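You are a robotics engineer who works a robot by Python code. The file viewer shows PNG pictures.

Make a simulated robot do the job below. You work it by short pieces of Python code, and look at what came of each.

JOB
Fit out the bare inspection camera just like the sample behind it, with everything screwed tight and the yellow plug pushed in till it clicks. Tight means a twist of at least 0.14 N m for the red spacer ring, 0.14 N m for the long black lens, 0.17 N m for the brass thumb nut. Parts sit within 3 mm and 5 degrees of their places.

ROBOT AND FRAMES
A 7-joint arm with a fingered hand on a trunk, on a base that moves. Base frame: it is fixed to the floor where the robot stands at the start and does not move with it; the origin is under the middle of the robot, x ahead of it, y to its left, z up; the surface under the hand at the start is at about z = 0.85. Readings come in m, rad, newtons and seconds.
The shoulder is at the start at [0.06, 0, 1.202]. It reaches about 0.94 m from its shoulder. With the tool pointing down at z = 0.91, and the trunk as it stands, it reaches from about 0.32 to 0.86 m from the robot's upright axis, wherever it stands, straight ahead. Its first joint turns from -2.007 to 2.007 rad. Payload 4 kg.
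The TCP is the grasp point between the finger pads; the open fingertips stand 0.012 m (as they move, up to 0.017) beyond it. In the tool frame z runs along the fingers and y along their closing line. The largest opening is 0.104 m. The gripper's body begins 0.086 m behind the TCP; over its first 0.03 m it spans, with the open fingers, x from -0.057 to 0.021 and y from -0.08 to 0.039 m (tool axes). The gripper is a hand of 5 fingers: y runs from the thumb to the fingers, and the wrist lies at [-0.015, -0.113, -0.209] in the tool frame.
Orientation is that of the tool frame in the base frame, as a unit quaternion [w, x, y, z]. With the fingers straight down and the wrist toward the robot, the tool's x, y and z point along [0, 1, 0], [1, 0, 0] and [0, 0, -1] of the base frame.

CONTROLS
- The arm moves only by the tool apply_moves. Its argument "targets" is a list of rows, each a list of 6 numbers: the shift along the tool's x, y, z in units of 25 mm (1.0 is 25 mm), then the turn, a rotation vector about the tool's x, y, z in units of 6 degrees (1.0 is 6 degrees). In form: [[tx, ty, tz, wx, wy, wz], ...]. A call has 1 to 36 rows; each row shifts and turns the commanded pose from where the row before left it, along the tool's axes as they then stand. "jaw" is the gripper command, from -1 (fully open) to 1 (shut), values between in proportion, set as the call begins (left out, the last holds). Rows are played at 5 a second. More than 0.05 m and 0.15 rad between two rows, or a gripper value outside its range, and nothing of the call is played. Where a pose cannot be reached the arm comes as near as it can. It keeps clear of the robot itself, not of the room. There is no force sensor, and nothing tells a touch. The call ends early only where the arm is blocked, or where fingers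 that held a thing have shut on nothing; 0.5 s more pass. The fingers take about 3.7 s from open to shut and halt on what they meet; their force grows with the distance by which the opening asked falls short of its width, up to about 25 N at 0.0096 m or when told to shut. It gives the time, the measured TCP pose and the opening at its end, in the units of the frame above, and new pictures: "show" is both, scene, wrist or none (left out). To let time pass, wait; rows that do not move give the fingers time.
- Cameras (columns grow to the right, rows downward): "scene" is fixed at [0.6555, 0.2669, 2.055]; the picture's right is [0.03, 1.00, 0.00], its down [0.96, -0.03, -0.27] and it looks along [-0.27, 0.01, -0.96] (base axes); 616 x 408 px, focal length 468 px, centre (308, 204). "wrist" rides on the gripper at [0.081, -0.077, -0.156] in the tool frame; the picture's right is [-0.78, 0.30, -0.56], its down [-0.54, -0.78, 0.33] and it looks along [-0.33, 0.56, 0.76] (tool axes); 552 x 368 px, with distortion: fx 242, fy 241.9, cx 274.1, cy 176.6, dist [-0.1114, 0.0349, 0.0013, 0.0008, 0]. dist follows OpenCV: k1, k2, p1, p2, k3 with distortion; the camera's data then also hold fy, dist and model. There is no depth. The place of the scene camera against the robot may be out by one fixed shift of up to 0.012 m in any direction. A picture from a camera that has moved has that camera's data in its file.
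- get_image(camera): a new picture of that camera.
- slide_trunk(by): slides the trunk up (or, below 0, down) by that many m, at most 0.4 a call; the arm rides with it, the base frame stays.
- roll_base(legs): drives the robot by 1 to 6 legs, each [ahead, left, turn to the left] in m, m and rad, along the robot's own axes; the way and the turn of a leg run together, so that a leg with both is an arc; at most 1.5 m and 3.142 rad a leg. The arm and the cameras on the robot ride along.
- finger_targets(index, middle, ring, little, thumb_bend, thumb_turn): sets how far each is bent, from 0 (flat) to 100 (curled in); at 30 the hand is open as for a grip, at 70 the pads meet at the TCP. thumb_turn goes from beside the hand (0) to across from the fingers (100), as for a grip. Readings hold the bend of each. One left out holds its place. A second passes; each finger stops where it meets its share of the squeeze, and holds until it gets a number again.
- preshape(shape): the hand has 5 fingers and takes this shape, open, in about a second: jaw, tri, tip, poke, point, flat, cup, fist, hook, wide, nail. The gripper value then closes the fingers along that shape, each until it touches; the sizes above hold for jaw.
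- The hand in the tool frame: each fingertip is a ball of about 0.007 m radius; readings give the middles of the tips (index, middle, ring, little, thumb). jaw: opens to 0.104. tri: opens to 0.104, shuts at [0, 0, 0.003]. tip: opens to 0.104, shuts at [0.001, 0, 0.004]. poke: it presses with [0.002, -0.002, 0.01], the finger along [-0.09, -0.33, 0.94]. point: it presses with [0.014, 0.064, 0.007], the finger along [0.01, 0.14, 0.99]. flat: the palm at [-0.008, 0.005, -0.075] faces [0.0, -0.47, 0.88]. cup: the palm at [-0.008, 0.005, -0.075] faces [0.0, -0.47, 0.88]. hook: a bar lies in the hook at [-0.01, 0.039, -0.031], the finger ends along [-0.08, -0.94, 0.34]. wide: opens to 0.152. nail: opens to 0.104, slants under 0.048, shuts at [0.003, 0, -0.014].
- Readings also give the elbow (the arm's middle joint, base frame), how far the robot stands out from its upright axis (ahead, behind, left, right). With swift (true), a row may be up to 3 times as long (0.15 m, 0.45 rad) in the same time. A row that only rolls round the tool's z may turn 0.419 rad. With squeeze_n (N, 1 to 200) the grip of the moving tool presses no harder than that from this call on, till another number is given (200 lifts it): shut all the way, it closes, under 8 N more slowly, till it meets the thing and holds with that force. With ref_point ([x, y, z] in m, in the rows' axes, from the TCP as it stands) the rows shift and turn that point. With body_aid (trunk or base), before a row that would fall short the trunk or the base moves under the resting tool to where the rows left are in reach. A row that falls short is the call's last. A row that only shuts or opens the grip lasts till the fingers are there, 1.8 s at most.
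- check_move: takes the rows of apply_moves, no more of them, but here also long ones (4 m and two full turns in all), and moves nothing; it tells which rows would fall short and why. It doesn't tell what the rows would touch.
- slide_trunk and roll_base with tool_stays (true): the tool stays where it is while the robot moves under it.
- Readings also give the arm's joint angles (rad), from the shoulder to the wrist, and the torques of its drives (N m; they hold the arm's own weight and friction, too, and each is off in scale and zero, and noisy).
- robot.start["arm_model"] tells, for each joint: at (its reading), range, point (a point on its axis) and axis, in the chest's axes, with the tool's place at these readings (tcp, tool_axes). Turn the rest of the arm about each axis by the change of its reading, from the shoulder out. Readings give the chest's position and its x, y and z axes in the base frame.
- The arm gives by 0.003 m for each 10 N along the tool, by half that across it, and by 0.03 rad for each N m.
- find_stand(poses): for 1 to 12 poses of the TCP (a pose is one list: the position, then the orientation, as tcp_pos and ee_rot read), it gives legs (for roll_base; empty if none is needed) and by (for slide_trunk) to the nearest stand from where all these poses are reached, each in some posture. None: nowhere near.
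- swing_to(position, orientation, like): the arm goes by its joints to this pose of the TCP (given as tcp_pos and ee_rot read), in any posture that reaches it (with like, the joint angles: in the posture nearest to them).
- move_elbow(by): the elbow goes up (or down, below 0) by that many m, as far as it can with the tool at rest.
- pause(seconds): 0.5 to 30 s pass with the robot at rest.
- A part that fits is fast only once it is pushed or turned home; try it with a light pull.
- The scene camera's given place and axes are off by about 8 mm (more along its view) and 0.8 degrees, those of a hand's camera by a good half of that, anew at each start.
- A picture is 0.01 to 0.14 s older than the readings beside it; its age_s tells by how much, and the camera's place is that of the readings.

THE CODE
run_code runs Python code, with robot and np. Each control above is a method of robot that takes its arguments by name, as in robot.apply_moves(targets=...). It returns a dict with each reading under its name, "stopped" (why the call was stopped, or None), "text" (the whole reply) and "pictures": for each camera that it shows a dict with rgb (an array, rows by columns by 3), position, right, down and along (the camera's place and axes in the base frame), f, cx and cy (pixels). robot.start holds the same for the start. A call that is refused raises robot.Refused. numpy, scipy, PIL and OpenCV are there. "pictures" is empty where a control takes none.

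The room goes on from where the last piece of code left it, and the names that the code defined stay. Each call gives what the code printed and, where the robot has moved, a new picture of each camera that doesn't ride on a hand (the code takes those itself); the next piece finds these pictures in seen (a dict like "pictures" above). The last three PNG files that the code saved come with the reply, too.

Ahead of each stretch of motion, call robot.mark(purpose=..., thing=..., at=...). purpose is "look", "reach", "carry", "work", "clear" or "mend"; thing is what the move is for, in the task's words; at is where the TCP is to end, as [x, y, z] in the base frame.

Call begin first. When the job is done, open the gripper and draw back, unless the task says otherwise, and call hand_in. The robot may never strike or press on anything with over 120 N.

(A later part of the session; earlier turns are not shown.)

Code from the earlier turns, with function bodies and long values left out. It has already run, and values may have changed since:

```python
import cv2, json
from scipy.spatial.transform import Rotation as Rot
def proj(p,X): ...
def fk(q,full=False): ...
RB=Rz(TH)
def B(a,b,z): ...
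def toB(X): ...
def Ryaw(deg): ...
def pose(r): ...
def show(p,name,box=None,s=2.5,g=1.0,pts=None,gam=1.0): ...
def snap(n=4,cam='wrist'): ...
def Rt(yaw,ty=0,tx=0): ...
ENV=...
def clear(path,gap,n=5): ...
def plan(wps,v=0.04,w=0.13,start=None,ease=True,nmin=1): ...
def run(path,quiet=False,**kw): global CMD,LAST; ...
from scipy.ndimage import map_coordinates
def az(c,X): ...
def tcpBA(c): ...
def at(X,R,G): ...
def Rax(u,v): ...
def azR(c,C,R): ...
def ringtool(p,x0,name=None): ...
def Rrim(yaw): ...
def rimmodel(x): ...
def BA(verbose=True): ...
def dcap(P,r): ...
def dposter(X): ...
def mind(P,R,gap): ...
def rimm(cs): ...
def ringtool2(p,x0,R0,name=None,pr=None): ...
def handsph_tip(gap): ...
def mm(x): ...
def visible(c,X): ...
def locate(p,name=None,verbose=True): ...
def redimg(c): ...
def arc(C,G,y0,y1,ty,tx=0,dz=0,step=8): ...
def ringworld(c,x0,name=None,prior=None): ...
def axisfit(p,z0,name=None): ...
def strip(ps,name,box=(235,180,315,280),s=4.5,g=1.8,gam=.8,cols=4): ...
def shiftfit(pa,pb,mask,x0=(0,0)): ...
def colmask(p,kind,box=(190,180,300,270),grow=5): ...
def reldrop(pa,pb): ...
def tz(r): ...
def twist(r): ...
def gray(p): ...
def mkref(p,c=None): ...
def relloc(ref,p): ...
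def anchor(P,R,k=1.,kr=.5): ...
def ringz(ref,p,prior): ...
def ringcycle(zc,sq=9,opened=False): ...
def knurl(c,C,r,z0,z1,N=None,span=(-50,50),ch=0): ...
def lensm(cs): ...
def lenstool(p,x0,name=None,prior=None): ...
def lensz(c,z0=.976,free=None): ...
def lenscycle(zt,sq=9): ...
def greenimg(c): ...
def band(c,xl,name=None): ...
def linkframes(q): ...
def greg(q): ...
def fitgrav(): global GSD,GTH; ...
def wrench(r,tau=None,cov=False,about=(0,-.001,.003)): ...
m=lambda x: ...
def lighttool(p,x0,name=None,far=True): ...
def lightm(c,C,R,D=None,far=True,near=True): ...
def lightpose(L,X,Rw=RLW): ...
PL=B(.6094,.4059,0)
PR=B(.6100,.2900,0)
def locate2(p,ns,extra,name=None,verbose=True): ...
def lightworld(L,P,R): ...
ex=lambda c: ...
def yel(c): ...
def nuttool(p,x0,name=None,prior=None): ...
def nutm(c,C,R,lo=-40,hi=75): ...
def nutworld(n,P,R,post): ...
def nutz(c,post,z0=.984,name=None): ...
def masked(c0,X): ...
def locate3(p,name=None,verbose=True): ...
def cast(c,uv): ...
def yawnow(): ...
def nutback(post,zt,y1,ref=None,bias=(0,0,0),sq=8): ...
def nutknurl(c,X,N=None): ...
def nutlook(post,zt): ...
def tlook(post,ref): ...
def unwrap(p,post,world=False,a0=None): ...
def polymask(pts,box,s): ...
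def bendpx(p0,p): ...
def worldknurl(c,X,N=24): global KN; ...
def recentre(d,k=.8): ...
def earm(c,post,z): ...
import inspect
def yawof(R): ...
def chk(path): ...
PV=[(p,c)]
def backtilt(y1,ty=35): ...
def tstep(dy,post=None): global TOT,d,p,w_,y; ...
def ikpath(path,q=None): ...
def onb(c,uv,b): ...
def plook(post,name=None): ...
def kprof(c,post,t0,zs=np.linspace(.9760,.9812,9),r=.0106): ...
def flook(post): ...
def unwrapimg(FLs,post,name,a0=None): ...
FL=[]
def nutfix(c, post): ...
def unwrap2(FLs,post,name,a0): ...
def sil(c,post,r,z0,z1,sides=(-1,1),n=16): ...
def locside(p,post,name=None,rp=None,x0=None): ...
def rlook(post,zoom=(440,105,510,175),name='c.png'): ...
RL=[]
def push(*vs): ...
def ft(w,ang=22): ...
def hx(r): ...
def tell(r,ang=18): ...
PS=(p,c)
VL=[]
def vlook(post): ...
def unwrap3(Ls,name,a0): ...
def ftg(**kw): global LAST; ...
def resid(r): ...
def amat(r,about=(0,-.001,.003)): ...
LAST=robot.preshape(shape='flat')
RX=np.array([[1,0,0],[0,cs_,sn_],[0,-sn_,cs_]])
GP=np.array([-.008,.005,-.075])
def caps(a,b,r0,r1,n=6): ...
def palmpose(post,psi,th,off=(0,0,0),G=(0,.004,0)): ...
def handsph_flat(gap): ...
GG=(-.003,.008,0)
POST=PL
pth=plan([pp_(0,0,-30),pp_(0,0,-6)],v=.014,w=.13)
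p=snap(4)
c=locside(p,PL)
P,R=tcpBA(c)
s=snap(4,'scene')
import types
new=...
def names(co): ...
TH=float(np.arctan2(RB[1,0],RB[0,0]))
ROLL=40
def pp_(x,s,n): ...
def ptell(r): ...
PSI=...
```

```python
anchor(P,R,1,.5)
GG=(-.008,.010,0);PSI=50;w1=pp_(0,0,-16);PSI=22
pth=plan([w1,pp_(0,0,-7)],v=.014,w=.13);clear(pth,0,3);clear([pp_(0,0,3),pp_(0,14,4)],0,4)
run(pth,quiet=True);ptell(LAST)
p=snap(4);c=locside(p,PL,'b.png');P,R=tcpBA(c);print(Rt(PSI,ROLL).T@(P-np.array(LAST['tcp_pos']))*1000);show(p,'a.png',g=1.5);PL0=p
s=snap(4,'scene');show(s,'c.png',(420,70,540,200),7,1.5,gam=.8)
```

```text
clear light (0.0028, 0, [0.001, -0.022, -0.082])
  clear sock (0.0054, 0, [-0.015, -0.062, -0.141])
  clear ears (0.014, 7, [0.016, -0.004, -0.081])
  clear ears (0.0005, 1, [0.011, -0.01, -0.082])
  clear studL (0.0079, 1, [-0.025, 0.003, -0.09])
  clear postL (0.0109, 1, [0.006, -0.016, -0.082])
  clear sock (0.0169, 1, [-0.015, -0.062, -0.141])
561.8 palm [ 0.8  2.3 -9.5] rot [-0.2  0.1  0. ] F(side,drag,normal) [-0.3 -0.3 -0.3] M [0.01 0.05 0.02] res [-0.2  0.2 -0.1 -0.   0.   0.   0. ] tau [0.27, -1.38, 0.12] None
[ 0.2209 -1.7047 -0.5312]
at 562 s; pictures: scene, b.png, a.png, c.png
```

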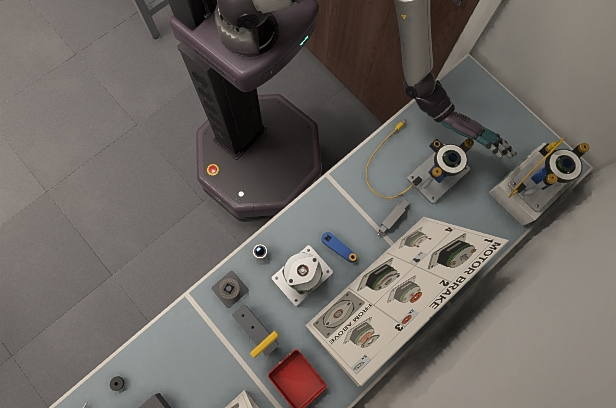

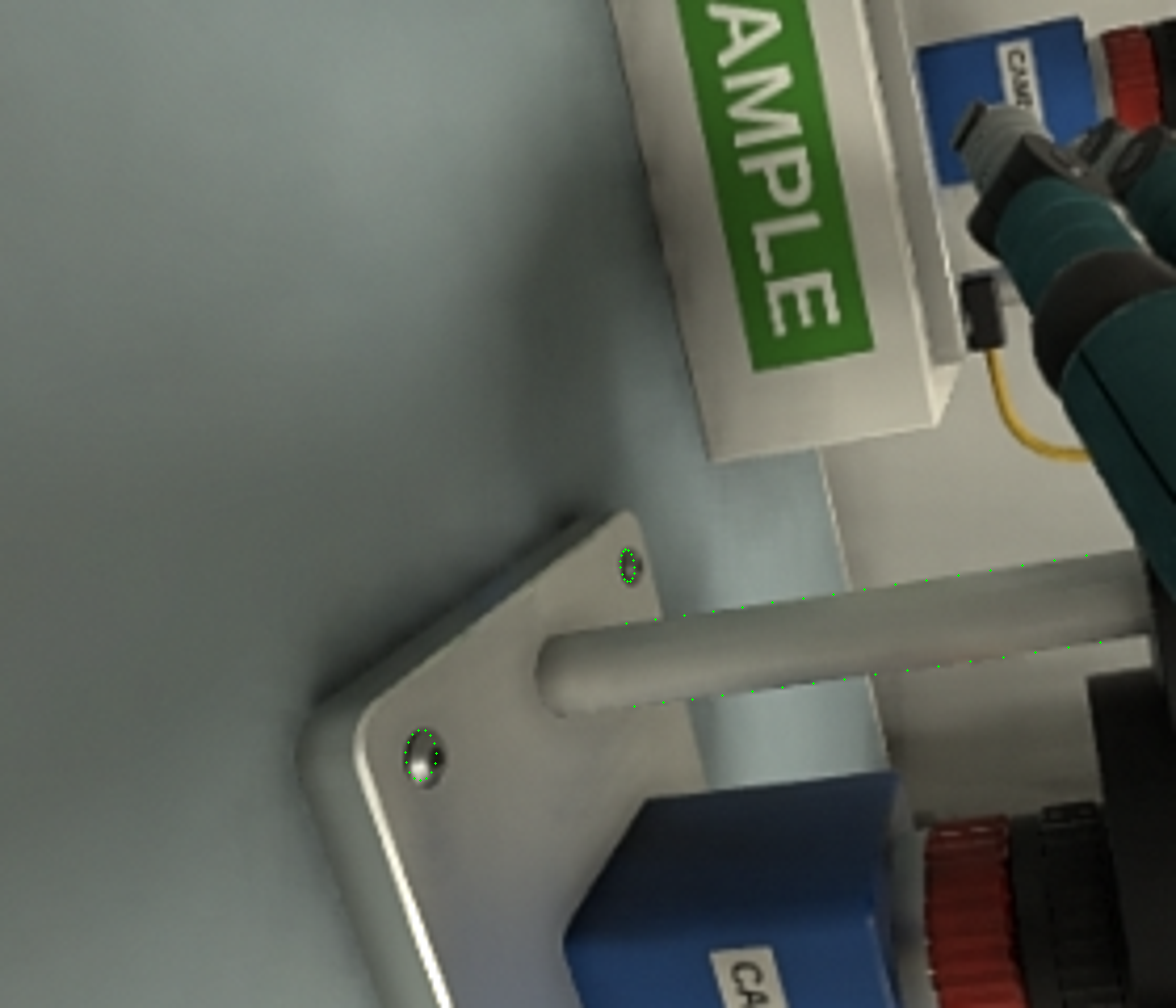

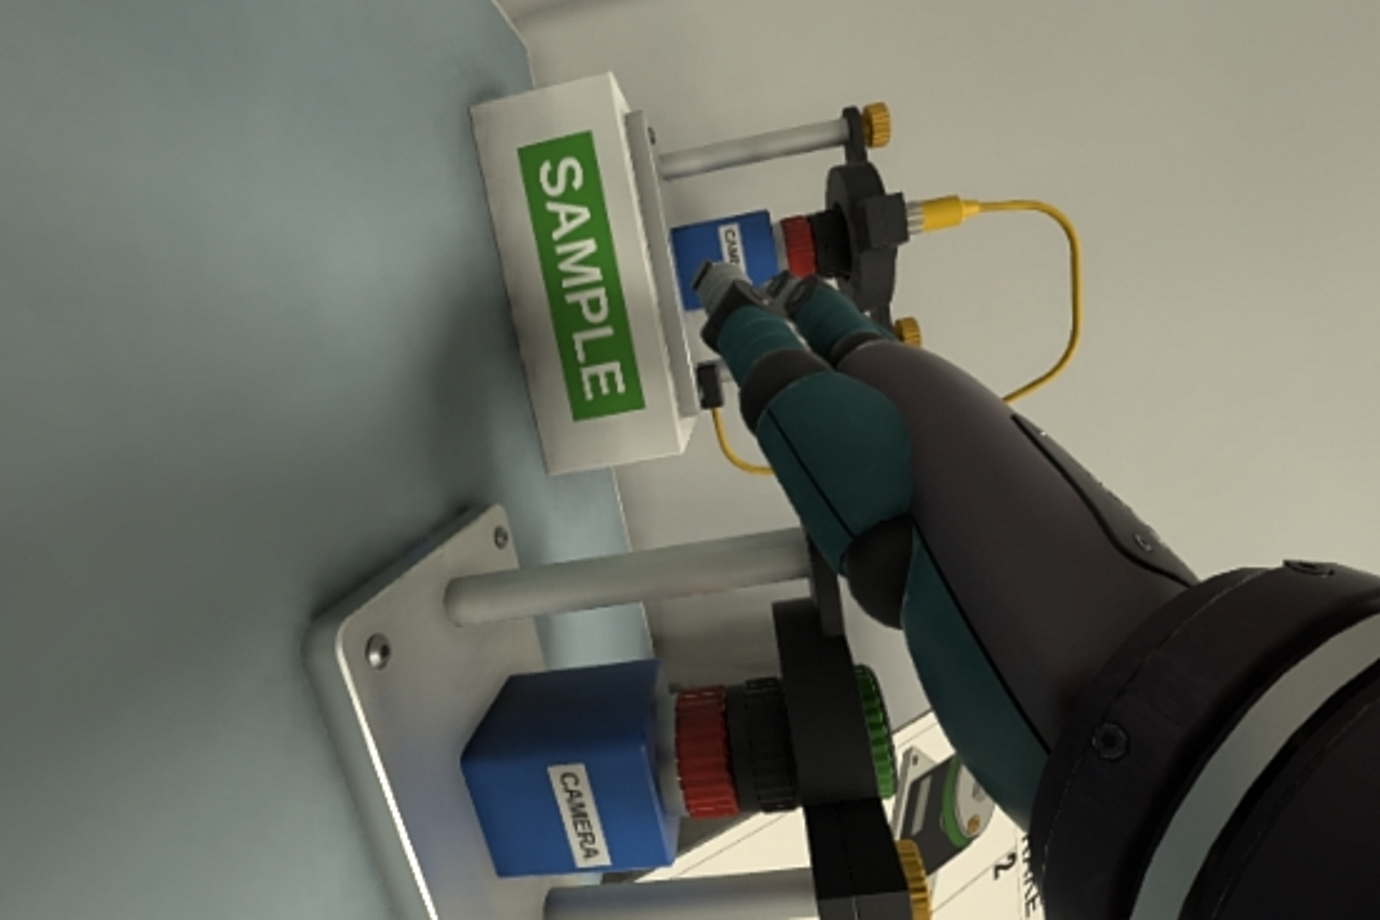

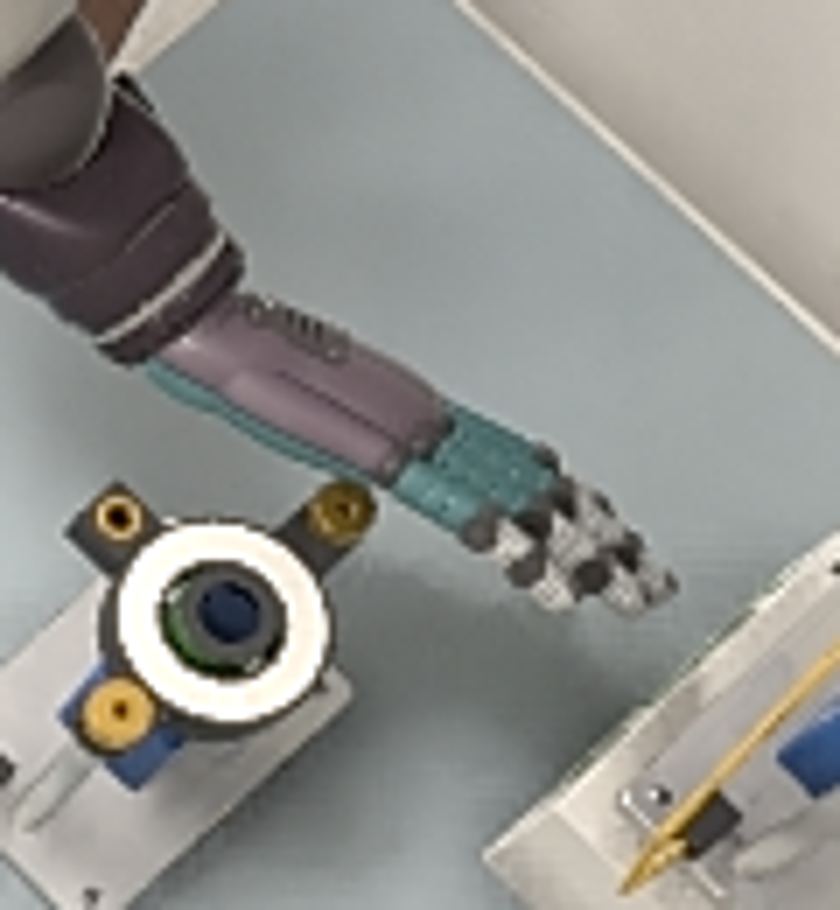

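```python
robot.mark(purpose='work',thing='brass thumb nut',at=[float(v) for v in pp_(0,10,0)[0]])
anchor(P,R,.8,0)
run([pp_(0,1,-3),pp_(0,1,2),pp_(0,1,6)],quiet=True);ptell(LAST);PH=[LAST]
s=snap(3,'scene');show(s,'c.png',(420,70,540,200),7,1.5,gam=.8);print(LAST['fingertips'],LAST['bend'])
```

```text
562.7 palm [0. 3. 4.] rot [-0.2  0.1  0. ] F(side,drag,normal) [0.4 1.1 5.1] M [ 0.    0.13 -0.04] res [ 0.2 -0.3 -0.   0.1 -0.   0.   0. ] tau [0.44, -0.5, 0.17] None
[[0.0118, 0.096, -0.0254], [-0.0112, 0.1057, -0.0189], [-0.0315, 0.0979, -0.0242], [-0.0547, 0.0749, -0.0357], [0.04, 0.0554, -0.0478]] [1.0, 0.0, 0.0, 1.0, 70.0, 0.0]
at 563 s; pictures: scene, c.png
```

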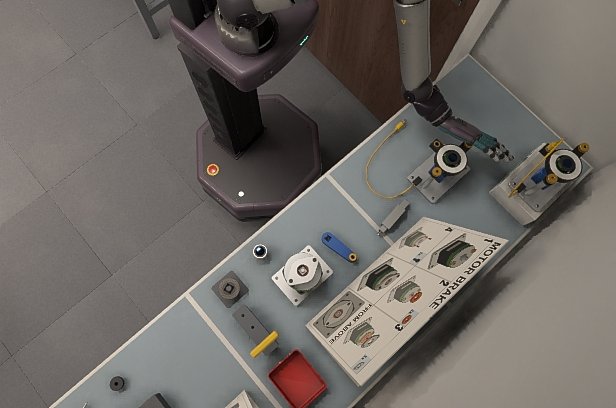

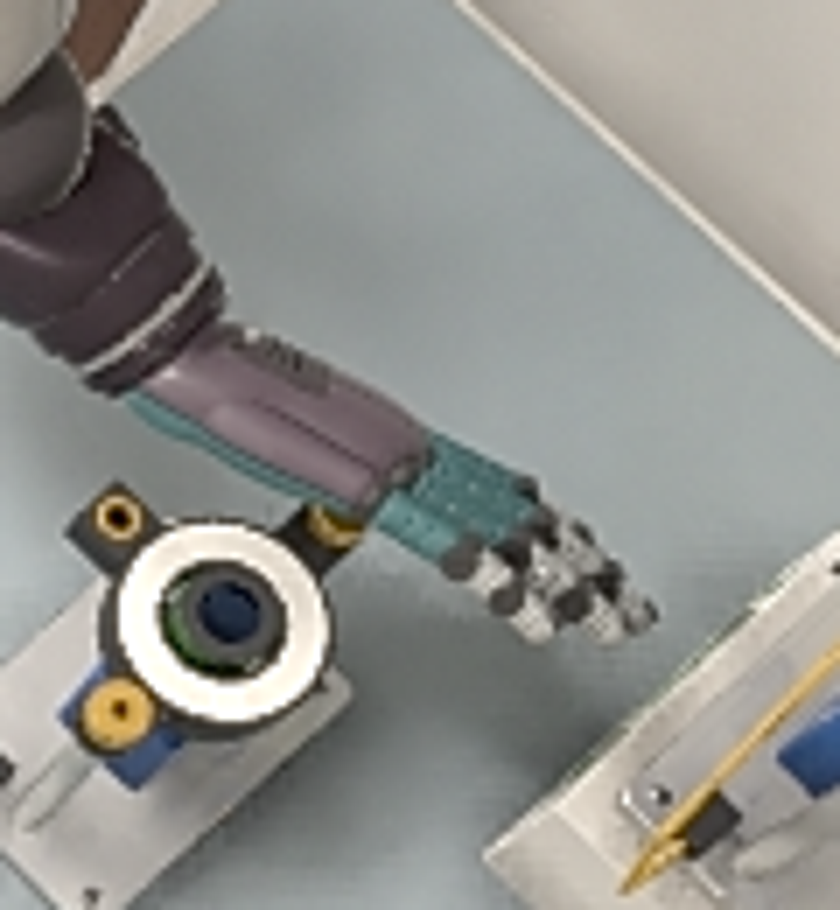

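```python
run([pp_(0,1.5,11),pp_(0,2,16)],quiet=True);ptell(LAST);PH.append(LAST)
if not LAST['stopped']:
    run([pp_(0,5,16),pp_(0,8,16)],quiet=True);ptell(LAST);PH.append(LAST)
```

```text
563.4 palm [0.3 4.5 4.4] rot [-0.6 -0.1  0.1] F(side,drag,normal) [ 1.6  3.4 20.3] M [ 0.12  0.04 -0.01] res [-0.1 -0.5 -0.   0.   0.   0.1 -0. ] tau [1.26, 1.97, 0.08] None
564.4 palm [ 0.3 11.   5.2] rot [-0.4 -0.3  0.3] F(side,drag,normal) [-0.4 -1.2 20.2] M [ 0.17  0.07 -0.03] res [-0.6 -0.5 -0.2  0.   0.   0.2  0. ] tau [1.58, 2.0, 0.15] None
at 564 s; pictures: scene
```

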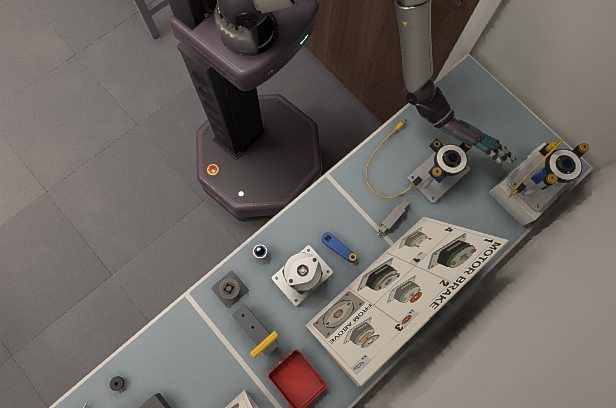

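```python
run([pp_(0,9,21),pp_(0,13,25)],quiet=True);ptell(LAST);PH.append(LAST)
p=snap(4);c=locside(p,PL);P,R=tcpBA(c);print(Rt(PSI,ROLL).T@(P-np.array(LAST['tcp_pos']))*1000);show(p,'a.png',(270,150,420,330),5,g=2.2,gam=.7)
s=snap(3,'scene');show(s,'c.png',(420,70,540,200),7,1.5,gam=.8);print(LAST['fingertips'],LAST['bend'])
```

```text
565.2 palm [ 2.9 19.5 12.5] rot [ 1.1 -0.5 -0.3] F(side,drag,normal) [ -1.2 -10.3  23.8] M [ 0.09  0.15 -0.  ] res [-0.4 -0.3 -0.1  0.1 -0.   0.1  0. ] tau [1.99, 2.47, 0.33] None
[-0.8781 -2.1005 -0.6257]
[[0.0118, 0.096, -0.0254], [-0.0112, 0.1057, -0.0189], [-0.0315, 0.0979, -0.0242], [-0.0547, 0.0749, -0.0357], [0.04, 0.0554, -0.0478]] [1.0, 0.0, 0.0, 1.0, 70.0, 0.0]
at 565 s; pictures: scene, a.png, c.png
```

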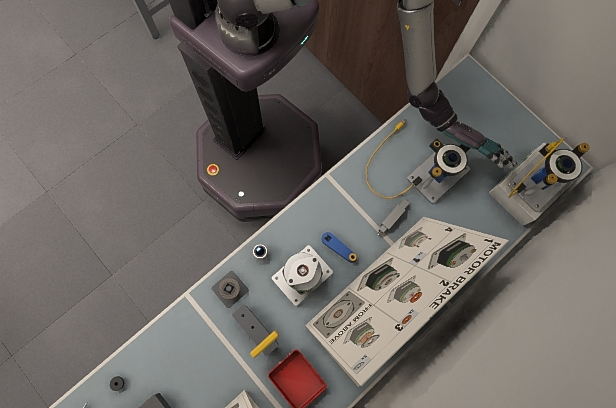

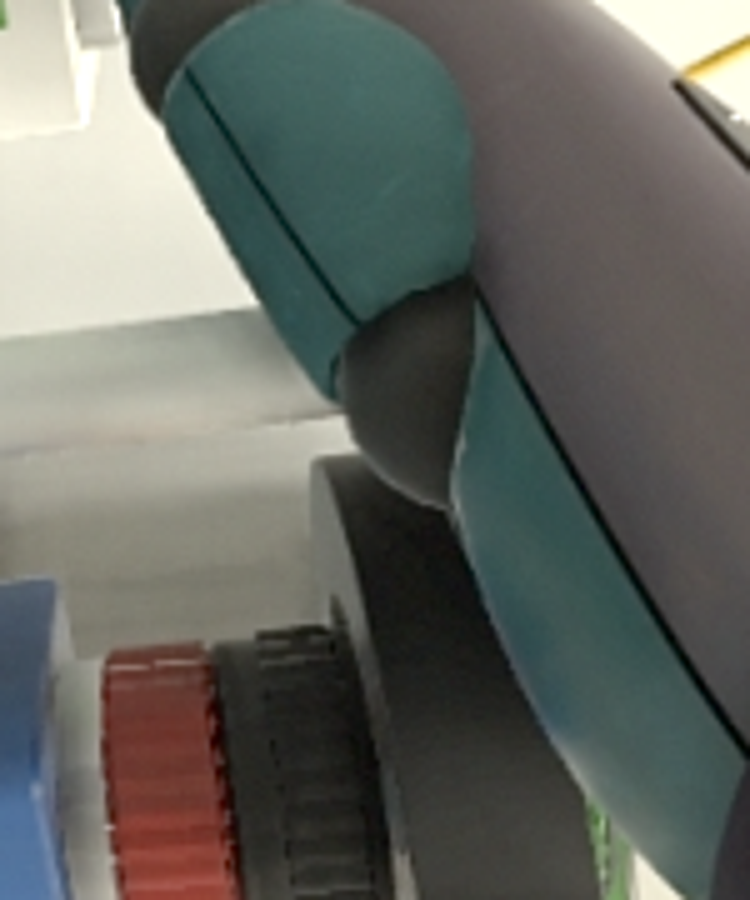

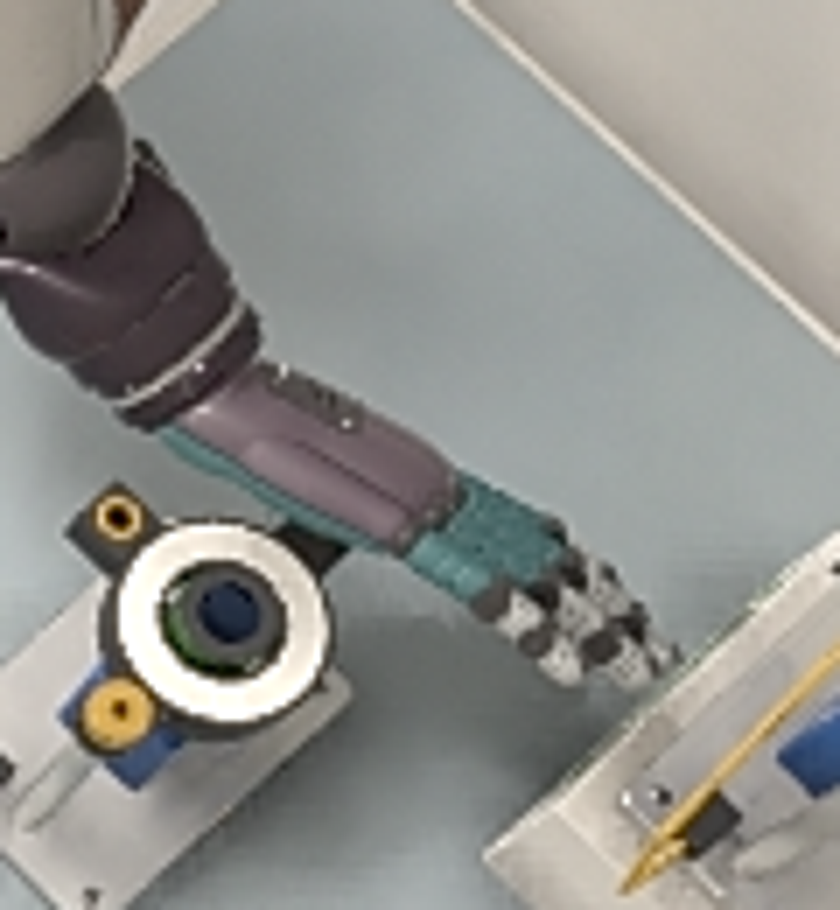

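```python
run([pp_(1,16,29),pp_(1.5,19,32),pp_(1.5,22,32)],quiet=True);ptell(LAST);PH.append(LAST)
print(LAST['fingertips'],LAST['bend'])
```

```text
566.2 palm [ 2.8 21.7 13.3] rot [ 0.1 -0.5  0.1] F(side,drag,normal) [ 2.8  9.1 34.8] M [ 0.    0.21 -0.01] res [-0.  -0.3 -0.1  0.1 -0.1  0.1  0. ] tau [1.71, 3.38, 0.32] None
[[0.0118, 0.096, -0.0254], [-0.0112, 0.1057, -0.0189], [-0.0315, 0.0979, -0.0242], [-0.0547, 0.0749, -0.0357], [0.04, 0.0554, -0.0478]] [1.0, 0.0, 0.0, 1.0, 70.0, 0.0]
at 566 s; pictures: scene
```

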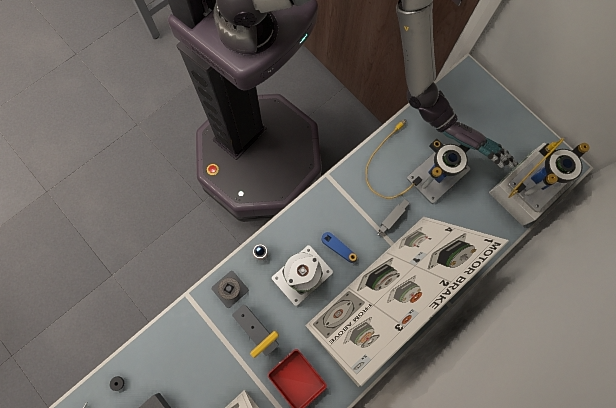

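```python
run([pp_(1,22,38),pp_(1,22.5,43),pp_(1,24.5,43)],quiet=True);ptell(LAST);PH.append(LAST)
print(LAST['fingertips'][4],LAST['bend'],LAST['joint torques'])
p=snap(2);c=locside(p,PL);P,R=tcpBA(c);print(Rt(PSI,ROLL).T@(P-np.array(LAST['tcp_pos']))*1000);show(p,'a.png',g=1.8,gam=.8)
```

```text
567.1 palm [ 1.9 20.1 13.5] rot [ 0.  -0.5  0.1] F(side,drag,normal) [ 6.  15.8 53.7] M [ 0.02  0.24 -0.  ] res [-0.4 -0.4 -0.1  0.2 -0.1  0.3  0. ] tau [2.34, 6.19, 0.3] None
[0.04, 0.0554, -0.0478] [1.0, 0.0, 0.0, 1.0, 70.0, 0.0] [17.74, 5.96, -5.14, 8.94, 2.34, 6.19, 0.3]
[ 0.4231 -0.4392 -0.6766]
at 567 s; pictures: scene, a.png
```

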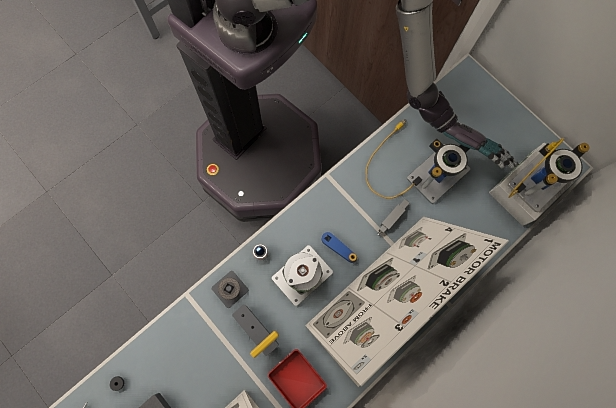

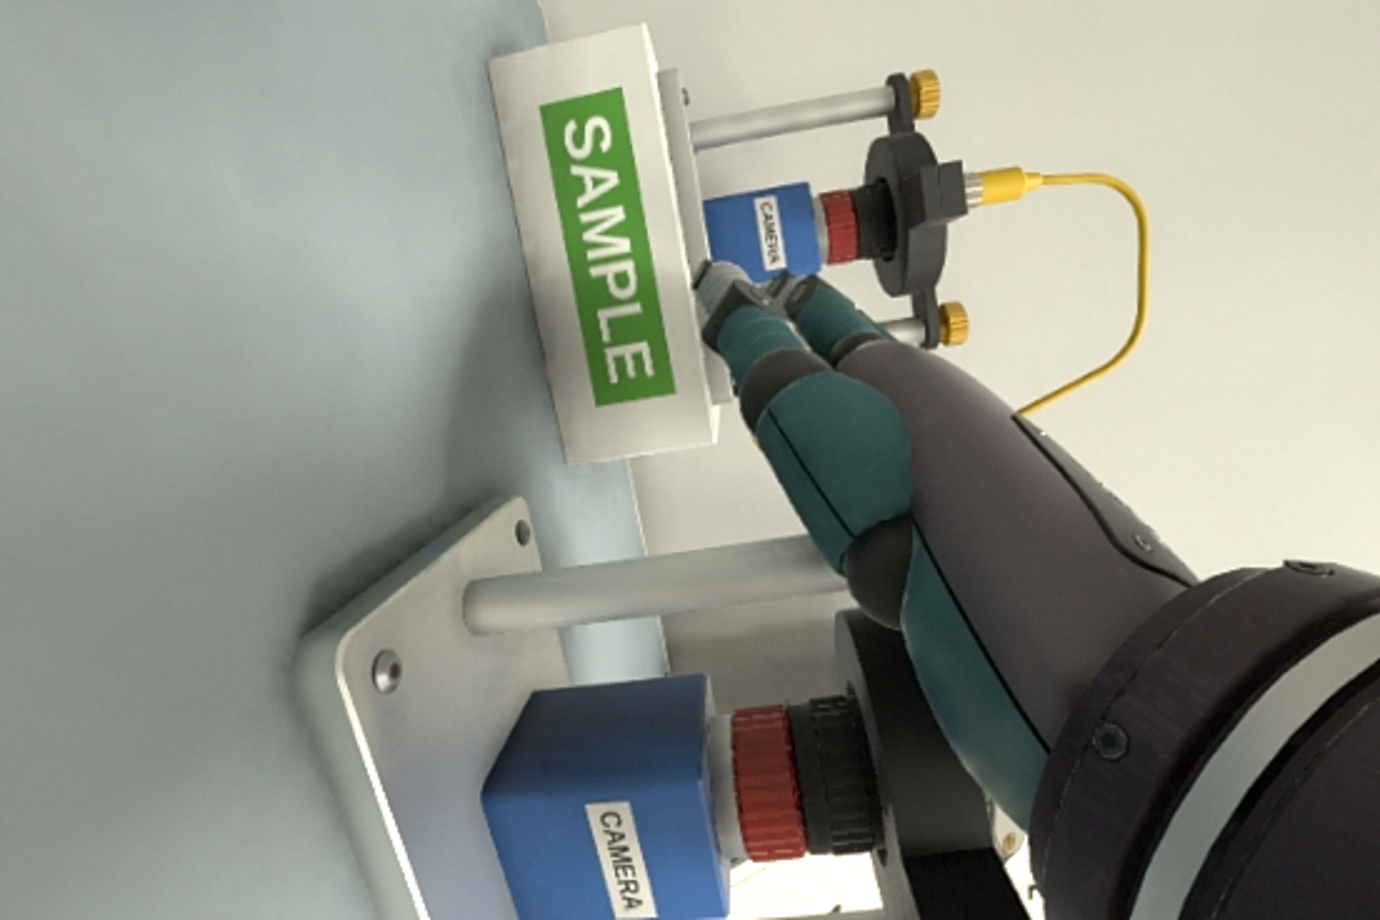

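```python
pref=mkref(p,c);Pr,Rr_=P,R;Gt=GP+np.array(GG)@RX
def ptrack():
    p=snap(2);c,res=relloc(pref,p);P,R=tcpBA(c);mv=Rt(PSI,ROLL).T@(P+R@Gt-Pr-Rr_@Gt)*1000;print('    true travel',mv.round(2),round(res,2));return mv
run([pp_(.5,26.5,43),pp_(0,28.5,43)],quiet=True);ptell(LAST);PH.append(LAST);mv=ptrack();print(LAST['fingertips'][4],LAST['bend'])
```

```text
clock: 568.0
tcp_pos: [0.2552, 0.728, 0.9094]
ee_rot: [0.388, 0.142, 0.901, 0.136]
finger_gap: 0.0961
shape: flat
bend: [1.0, 0.0, 0.0, 1.0, 70.0, 0.0]
fingertips: [[0.0118, 0.096, -0.0254], [-0.0112, 0.1057, -0.0189], [-0.0315, 0.0979, -0.0242], [-0.0547, 0.0749, -0.0357], [0.04, 0.0554, -0.0478]]
joint angles: [-0.815, 1.237, -0.482, 1.63, 0.675, -0.726, -0.586]
joint torques: [5.22, -14.12, -6.15, -1.84, 1.04, -0.1, 0.3]
elbow: [-0.0581, 0.4912, 1.3148]
joints allow a turn about the tool's z of: [5.411, -3.665]
trunk travel left (down, up): [-0.783, 0.207]
robot x, y, heading: [-0.07, 0.1163, 0.836]
stands out: [0.754, 0.276, 0.319, 0.276]
chest position: [-0.0754, 0.1205, 1.203]
chest axes: [[0.6723, 0.7402, 0.0002], [-0.7402, 0.6723, -0.0023], [-0.0019, 0.0014, 1.0]]
stopped in row 2: the arm was blocked; the commanded pose is now the measured one
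t 568.0 stop stopped in row 2: the arm was blocked; the commanded pose is now the measured one tcpB [0.6614 0.3971 0.9094] err mm [-12.1  17.9  22.7] rot deg [-1.18 -0.54 -0.37] gap 0.0961
   tips [[0.0118, 0.096, -0.0254], [-0.0112, 0.1057, -0.0189], [0.04, 0.0554, -0.0478]] q [-0.815, 1.237, -0.482, 1.63, 0.675, -0.726, -0.586] tau [5.22, -14.12, -6.15, -1.84, 1.04, -0.1, 0.3] cz 1.203
568.0 palm [ 3.2 24.1 11.6] rot [ 0.2 -1.3  0.3] F(side,drag,normal) [-2.4  7.2 11.7] M [ 0.11  0.17 -0.02] res [-0.3 -0.3 -0.1  0.  -0.   0.1  0. ] tau [1.04, -0.1, 0.3] stopped in row 2: the arm was blocked; the commanded pose is now the measured one
    true travel [-0.43  2.76 -1.33] 0.09
[0.04, 0.0554, -0.0478] [1.0, 0.0, 0.0, 1.0, 70.0, 0.0]
at 568 s; pictures: scene
```

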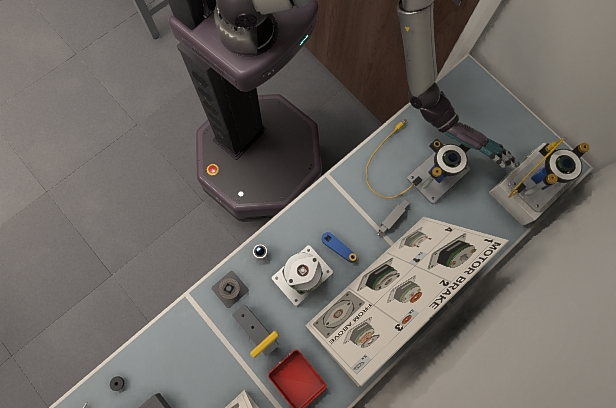

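```python
CMD=list(pose(LAST));Cb=CMD[0].copy();Rr=Rt(PSI,ROLL)
def prel(*vs): return run([(Cb+Rr@np.array(v)/1000,CMD[1]) for v in vs],quiet=True)
prel([4,-2,6]);ptell(LAST);mv=ptrack()
prel([8,-2,6]);ptell(LAST);mv=ptrack()
```

```text
568.6 palm [ 2.4 22.6 12. ] rot [-0.1 -0.7  0.1] F(side,drag,normal) [ 7.4  2.5 17.4] M [ 0.05  0.24 -0.04] res [ 0.5 -0.9  0.1  0.1 -0.   0.1  0. ] tau [0.41, 1.72, 0.19] None
    true travel [ 0.27  1.88 -1.31] 0.08
569.4 palm [ 3.  23.6 11.9] rot [ 0.3  0.5 -0.5] F(side,drag,normal) [14.2  2.9 19.3] M [ 0.01  0.23 -0.02] res [ 0.5 -0.9  0.3  0.1 -0.   0.   0. ] tau [-0.23, 2.46, 0.07] None
    true travel [ 0.95  1.94 -1.19] 0.11
at 569 s; pictures: scene
```

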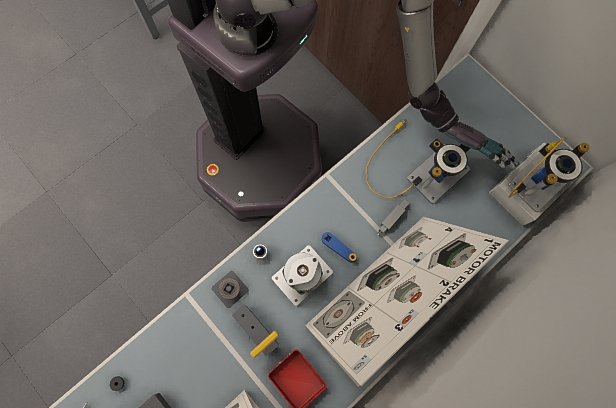

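```python
for l in VL: print(l[2]['clock'],round(l[3][2],5))
for k,(p_,c_) in enumerate(PV):
    R_=tcpBA(c_)[1];print(k,p_['r']['clock'],round(yawof(R_)),round(np.degrees(np.arccos(min(1,-R_[2,2])))))
def zprof(c,post,name,cs):
    out=[]
    for c_ in cs:
        a=az(c_,post);e=B(-np.sin(np.radians(a)),np.cos(np.radians(a)),0)
        u,z=np.meshgrid(np.linspace(-.015,.015,240),np.linspace(.988,.958,240))
        uv=proj(c_,post+u.reshape(-1,1)*e+z.reshape(-1,1)*[0,0,1])
        im=np.stack([map_coordinates(np.asarray(c_['rgb'],float)[...,ch],[uv[:,1],uv[:,0]],order=3) for ch in range(3)],-1).reshape(240,240,3)
        im=255*(np.clip(im*1.6/255,0,1))**.7;im[::40,::4]=(0,255,0);out.append(im)
    cv2.imwrite(name,np.hstack(out)[...,::-1].astype(np.uint8))
sv=[[q_ for q_ in PV if abs(q_[0]['r']['clock']-474.9)<.2][0][0],FL[0][0],FL[-2][0],RL[0][0],RL[-2][0],PS[0]]
zprof(None,PL,'a.png',[locside(p_,PL) for p_ in sv])
```

```text
544.3 0.98306
547.3 0.98287
548.1 0.98212
549.1 0.98277
549.8 0.98189
551.3 0.98231
552.9 0.9826
555.1 0.98259
0 380.7 150 0
1 381.6 150 0
2 382.6 150 0
3 383.5 150 0
4 388.7 -70 0
5 426.0 -130 0
6 444.9 120 35
7 463.9 90 35
8 474.9 22 65
9 542.9 -5 0
at 569 s; pictures: a.png
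```

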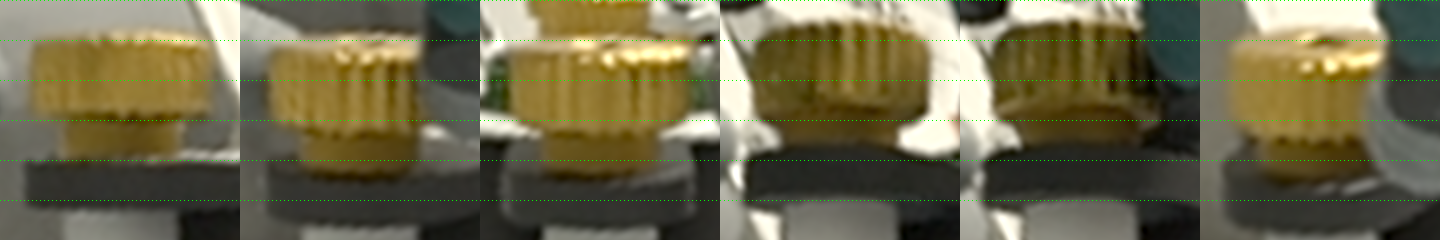

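```python
prel([2,-1,12],[-2,2,18.5],[-2.5,6.5,18.5]);x_,w=ptell(LAST);mv=ptrack();print(LAST['fingertips'][4],LAST['bend'])
```

```text
570.5 palm [ 2.7 26.2 13.2] rot [-0.4 -1.   0.2] F(side,drag,normal) [ 3.6 17.3 37. ] M [0.1  0.11 0.01] res [-1.   0.1 -0.2 -0.   0.   0.2  0. ] tau [1.67, 3.38, 0.21] None
    true travel [-0.2   4.76 -0.66] 0.09
[0.04, 0.0554, -0.0478] [1.0, 0.0, 0.0, 1.0, 70.0, 0.0]
at 571 s; pictures: scene
```

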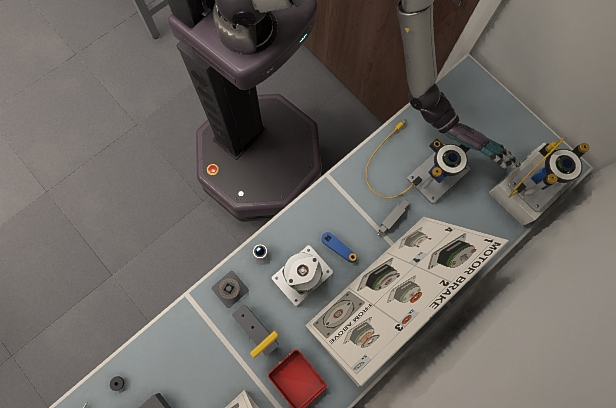

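```python
prel([-3.5,8.5,19],[-4,11,19]);x_,w=ptell(LAST);mv=ptrack();print(LAST['fingertips'][4],LAST['bend'])
p=snap(2);show(p,'a.png',(270,150,420,330),5,g=2.2,gam=.7)
```

```text
571.3 palm [ 1.1 30.8 12.9] rot [-0.2 -1.4  0.1] F(side,drag,normal) [ 2.5 21.4 40.4] M [0.1  0.21 0.02] res [-1.1 -0.  -0.2  0.   0.   0.2  0. ] tau [1.86, 3.39, 0.3] None
    true travel [-0.48  9.23 -0.62] 0.12
[0.04, 0.0554, -0.0478] [1.0, 0.0, 0.0, 1.0, 70.0, 0.0]
at 571 s; pictures: scene, a.png
```

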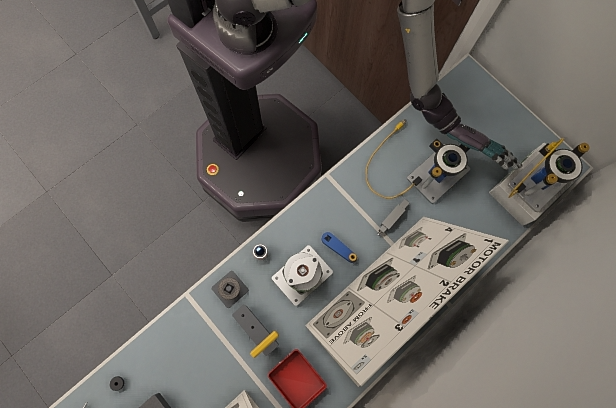

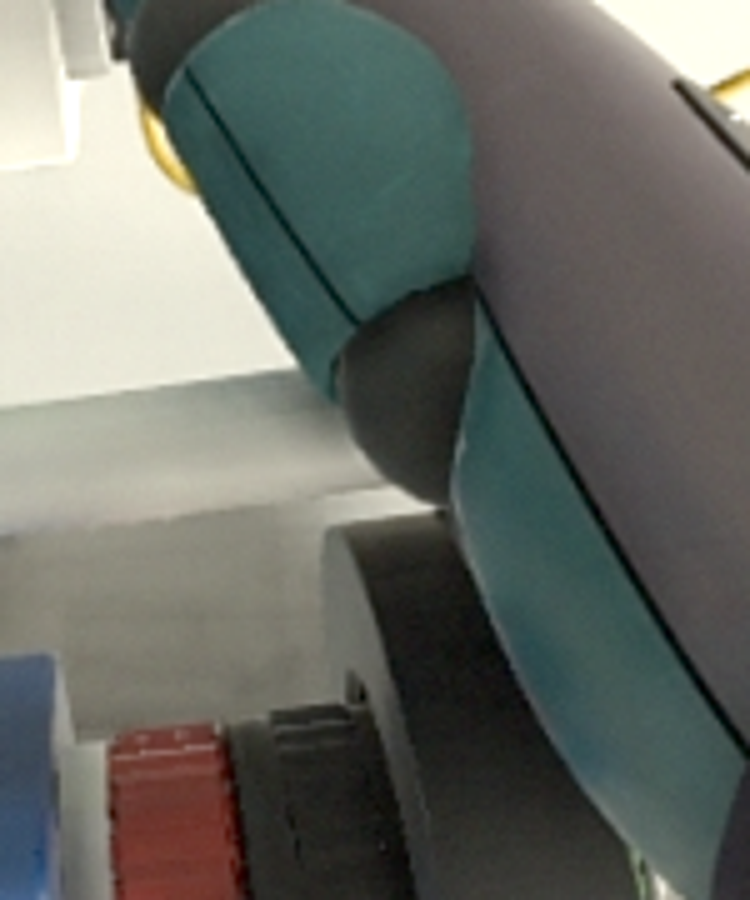

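```python
prel([-3.5,13.5,21]);x_,w=ptell(LAST);mv=ptrack()
if not LAST['stopped']:
    here=Rr.T@(np.array(LAST['tcp_pos'])-Cb)*1000;print(here)
    prel([here[0]-1,here[1]-2.5,8],[here[0],here[1]-3,-3],[here[0],here[1]-4,-18],[here[0],here[1]-12,-36],[here[0],here[1]-20,-48]);ptell(LAST)
p=snap(5);c=locside(p,PL);show(p,'a.png',(230,170,370,300),7,g=1.8,gam=.8);PLA=(p,c)
```

```text
571.9 palm [ 1.2 33.6 12.2] rot [-0.3 -1.3  0.1] F(side,drag,normal) [ 4.3 23.  43.6] M [0.09 0.19 0.02] res [-0.4 -0.3 -0.1 -0.   0.   0.2  0. ] tau [1.79, 3.68, 0.27] None
    true travel [-0.61 12.17 -0.37] 0.14
[-1.9867 10.0306  0.3616]
574.1 palm [  0.2  16.3 -33.5] rot [ 0.  -0.6 -0.1] F(side,drag,normal) [-0.6 -1.2 -1.5] M [0.18 0.02 0.03] res [-0.1 -0.2  0.  -0.2  0.1  0.1 -0. ] tau [0.3, -1.33, 0.06] None
at 574 s; pictures: scene, a.png
```

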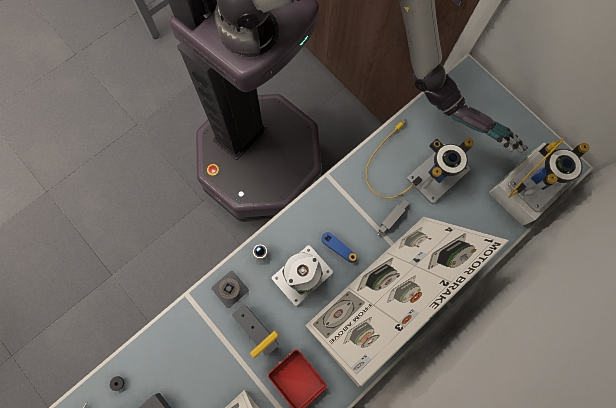

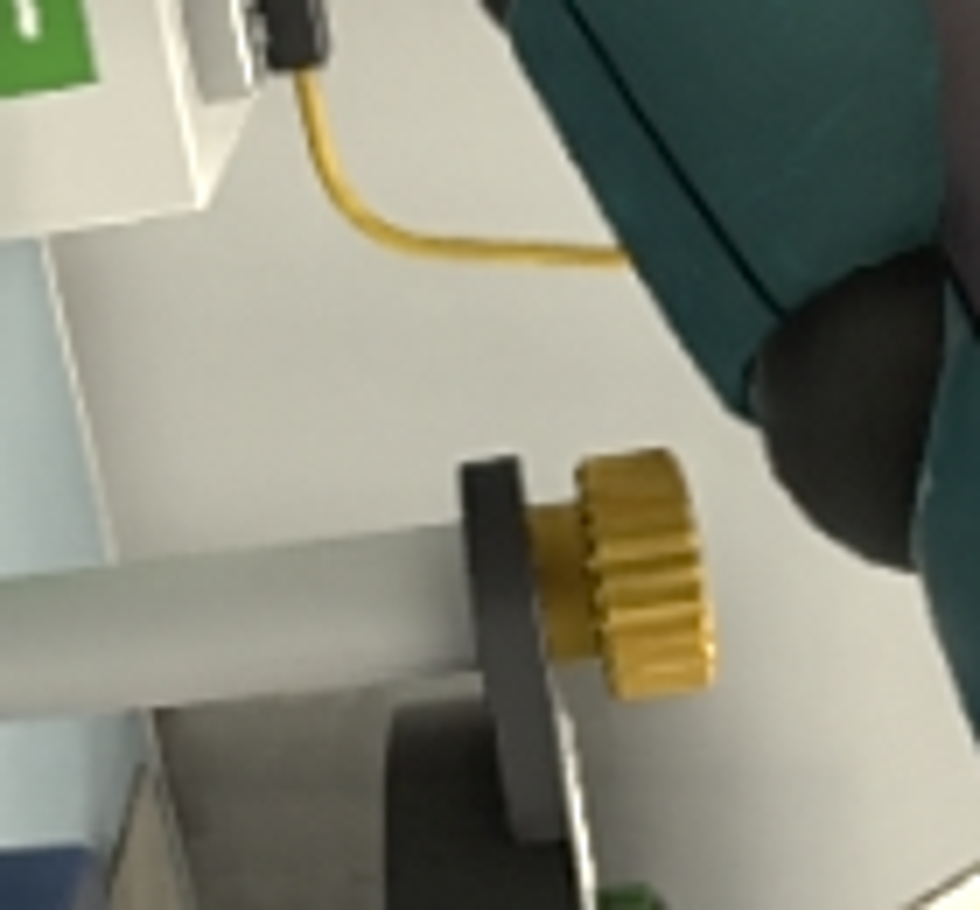

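```python
def handsph_flat(gap):
    S=[caps([x,-55,-19],[x,15,-19],8,8,10) for x in(-22,-12,-2,8,18)]+[caps([-35,-55,-13],[-35,15,-12],12,11,8),caps([-25,7,-12],[15,7,-12],8.5,8.5,8)]
    for b_,t_ in(([15,25,-12],[20,104,1]),([-3,28,-12],[-3,115,2]),([-19,25,-12],[-24,106,1]),([-35,15,-10],[-47,80,2])): S.append(caps(b_,t_,10,8,8))
    S+=[caps([9,-27,6],[24,-11,-1],10.5,15,4),caps([24,-11,-1],[34,3,1],15,10,4),caps([34,3,1],[48,57,1],10,8)]
    S=np.vstack(S)/1000;S[:,:3]=GP+S[:,:3]@RX
    T=handsph_tip(.03);T=T[T[:,2]<-.125]
    return np.vstack([S,T])
handsph=handsph_flat
def cyl_(a,b,r,z0,z1):
    def f(X):
        dr=np.hypot(X[:,0]-a,X[:,1]-b)-r;dz=np.maximum(z0-X[:,2],X[:,2]-z1)
        return np.where((dr<0)&(dz<0),np.maximum(dr,dz),np.hypot(dr.clip(0),dz.clip(0)))
    return f
ENV['nutL']=cyl_(*toB(PL)[:2],.011,.968,.9826)
anchor(*tcpBA(c),1,.5)
POST=PR
for PSI,ROLL,GG in((0,-40,(-.017,-.018,-.0112)),(-20,-40,(-.017,-.018,-.0112)),(20,-40,(-.017,-.018,-.0112)),(0,-48,(-.015,-.018,-.0112))):
    print(PSI,ROLL);clear([pp_(0,0,1),pp_(0,-9,1)],0,6)
    pth=plan([at(B(.61,.40,1.04),Rt((22+PSI)/2+5,15)@RX,GP),at(B(.615,.32,1.035),Rt(PSI+3,-18)@RX,GP),pp_(0,0,-28),pp_(0,0,-10)],v=.02,w=.13)
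    print('  path',len(pth));clear(pth,0,3);chk(pth+[pp_(0,-10,20)]);print(ikpath(pth)[[0,len(pth)//2,-1]].round(2))
```

```text
0 -40
  clear nutR (-0.0015, 1, [-0.022, 0.017, -0.082])
  clear ears (0.0015, 0, [-0.043, -0.011, -0.098])
  clear light (0.0067, 1, [0.001, -0.022, -0.082])
  clear studR (0.0083, 1, [-0.022, 0.017, -0.082])
  clear postR (0.0092, 0, [-0.043, -0.002, -0.093])
  clear lens (0.0105, 0, [0.006, -0.016, -0.082])
  path 14
  clear nutR (0.0014, 13, [0.001, -0.022, -0.082])
  clear ears (0.0113, 13, [-0.043, -0.011, -0.098])
  clear studR (0.0118, 13, [0.001, -0.022, -0.082])
every row is in reach
fingertips at the last pose, as now bent (base frame): [[0.347, 0.714, 0.979], [0.367, 0.709, 0.964], [0.37, 0.69, 0.951], [0.361, 0.66, 0.936], [0.298, 0.701, 0.998]]
[[-0.86  1.11 -0.48  1.71  0.71 -0.68 -0.6 ]
 [-0.36  0.9  -0.13  1.88  0.25 -0.78  0.19]
 [-0.04  1.06  0.07  1.83 -0.05 -0.99  0.69]]
-20 -40
  clear ears (-0.0017, 0, [-0.043, -0.011, -0.098])
  clear nutR (-0.0015, 1, [-0.022, 0.017, -0.082])
  clear poster (0.0052, 0, [-0.032, 0.098, -0.024])
  clear light (0.0067, 1, [0.001, -0.022, -0.082])
  clear lens (0.0078, 1, [0.001, -0.022, -0.082])
  clear sock (0.008, 1, [-0.015, -0.062, -0.141])
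  path 15
  clear nutR (0.0014, 14, [0.001, -0.022, -0.082])
  clear poster (0.0085, 14, [-0.032, 0.098, -0.024])
  clear ears (0.0085, 14, [-0.043, -0.011, -0.098])
every row is in reach
fingertips at the last pose, as now bent (base frame): [[0.378, 0.687, 0.979], [0.395, 0.675, 0.964], [0.391, 0.656, 0.95], [0.373, 0.631, 0.935], [0.328, 0.691, 0.998]]
[[-0.88  1.12 -0.49  1.7   0.76 -0.68 -0.62]
 [-0.63  0.95 -0.29  1.8   0.82 -0.71 -0.06]
 [-0.33  1.07 -0.11  1.79  0.52 -0.95  0.69]]
20 -40
  clear nutR (-0.0015, 1, [-0.022, 0.017, -0.082])
  clear ears (-0.0012, 1, [-0.043, 0.006, -0.088])
  clear light (0.0071, 0, [0.001, -0.022, -0.082])
  clear studR (0.0083, 1, [-0.022, 0.017, -0.082])
  clear postR (0.0091, 0, [-0.043, -0.002, -0.093])
  clear lens (0.0121, 0, [0.011, -0.01, -0.082])
  path 13
  clear nutR (0.0014, 12, [0.001, -0.022, -0.082])
  clear ears (0.0089, 12, [-0.043, -0.002, -0.093])
  clear studR (0.0119, 12, [0.001, -0.022, -0.082])
every row is in reach
fingertips at the last pose, as now bent (base frame): [[0.309, 0.729, 0.979], [0.329, 0.731, 0.964], [0.339, 0.714, 0.951], [0.341, 0.683, 0.936], [0.268, 0.7, 0.998]]
[[-0.85  1.1  -0.47  1.72  0.65 -0.68 -0.57]
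 [-0.19  0.89 -0.05  1.88 -0.25 -0.78  0.27]
 [ 0.16  1.08  0.16  1.78 -0.62 -0.93  0.8 ]]
0 -48
  clear nutR (-0.0012, 1, [-0.02, 0.007, -0.096])
  clear ears (0.0008, 0, [-0.043, -0.011, -0.098])
  clear postR (0.0075, 0, [-0.043, -0.002, -0.093])
  clear studR (0.0085, 1, [-0.022, 0.017, -0.082])
  clear light (0.0096, 0, [0.001, -0.022, -0.082])
  clear lens (0.0147, 0, [0.006, -0.016, -0.082])
  path 15
  clear nutR (0.0023, 14, [0.001, -0.022, -0.082])
  clear ears (0.0102, 14, [-0.043, -0.011, -0.098])
  clear studR (0.0119, 14, [0.001, -0.022, -0.082])
every row is in reach
fingertips at the last pose, as now bent (base frame): [[0.348, 0.713, 0.985], [0.366, 0.709, 0.967], [0.368, 0.692, 0.952], [0.358, 0.664, 0.934], [0.301, 0.698, 1.006]]
[[-0.86  1.11 -0.48  1.71  0.71 -0.68 -0.59]
 [-0.35  0.9  -0.13  1.89  0.24 -0.78  0.2 ]
 [ 0.02  1.08  0.12  1.83 -0.13 -1.04  0.81]]
at 574 s; pictures: scene
```

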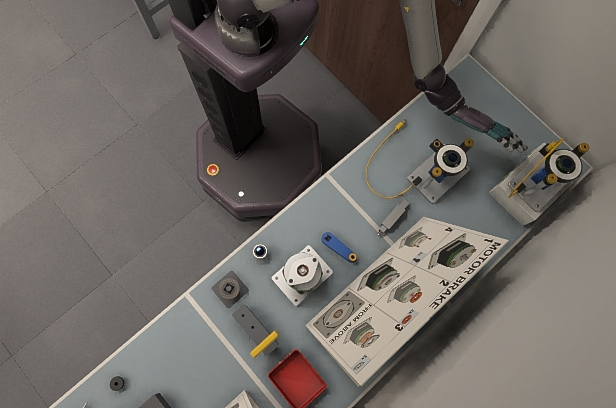

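```python
import inspect
print(toB(pose(LAST)[0]),PSI,ROLL,GG,GP,RX)
print({k:v for k,v in LAST.items() if k not in ('pictures','text')})
```

```text
[0.6439 0.4197 0.9455] 0 -48 (-0.015, -0.018, -0.0112) [-0.008  0.005 -0.075] [[ 1.      0.      0.    ]
 [ 0.      0.8821  0.4711]
 [ 0.     -0.4711  0.8821]]
{'stopped': None, 'clock': 574.1, 'tcp_pos': [0.2273, 0.7342, 0.9455], 'ee_rot': [0.382, 0.14, 0.903, 0.138], 'finger_gap': 0.0961, 'shape': 'flat', 'bend': [1.0, 0.0, 0.0, 1.0, 70.0, 0.0], 'fingertips': [[0.0118, 0.096, -0.0254], [-0.0112, 0.1057, -0.0189], [-0.0315, 0.0979, -0.0242], [-0.0547, 0.0749, -0.0357], [0.04, 0.0554, -0.0478]], 'joint angles': [-0.887, 1.136, -0.496, 1.691, 0.731, -0.684, -0.644], 'joint torques': [-0.89, -17.49, -3.65, -3.98, 0.3, -1.33, 0.06], 'elbow': [-0.0822, 0.4787, 1.3495], "joints allow a turn about the tool's z of": [5.585, -3.84], 'trunk travel left (down, up)': [-0.783, 0.207], 'robot x, y, heading': [-0.0715, 0.1168, 0.839], 'stands out': [0.741, 0.276, 0.322, 0.276], 'chest position': [-0.0743, 0.1231, 1.204], 'chest axes': [[0.6701, 0.7423, -0.0015], [-0.7423, 0.6701, -0.0019], [-0.0004, 0.0024, 1.0]]}
at 574 s; pictures: none, as the robot has not moved
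```

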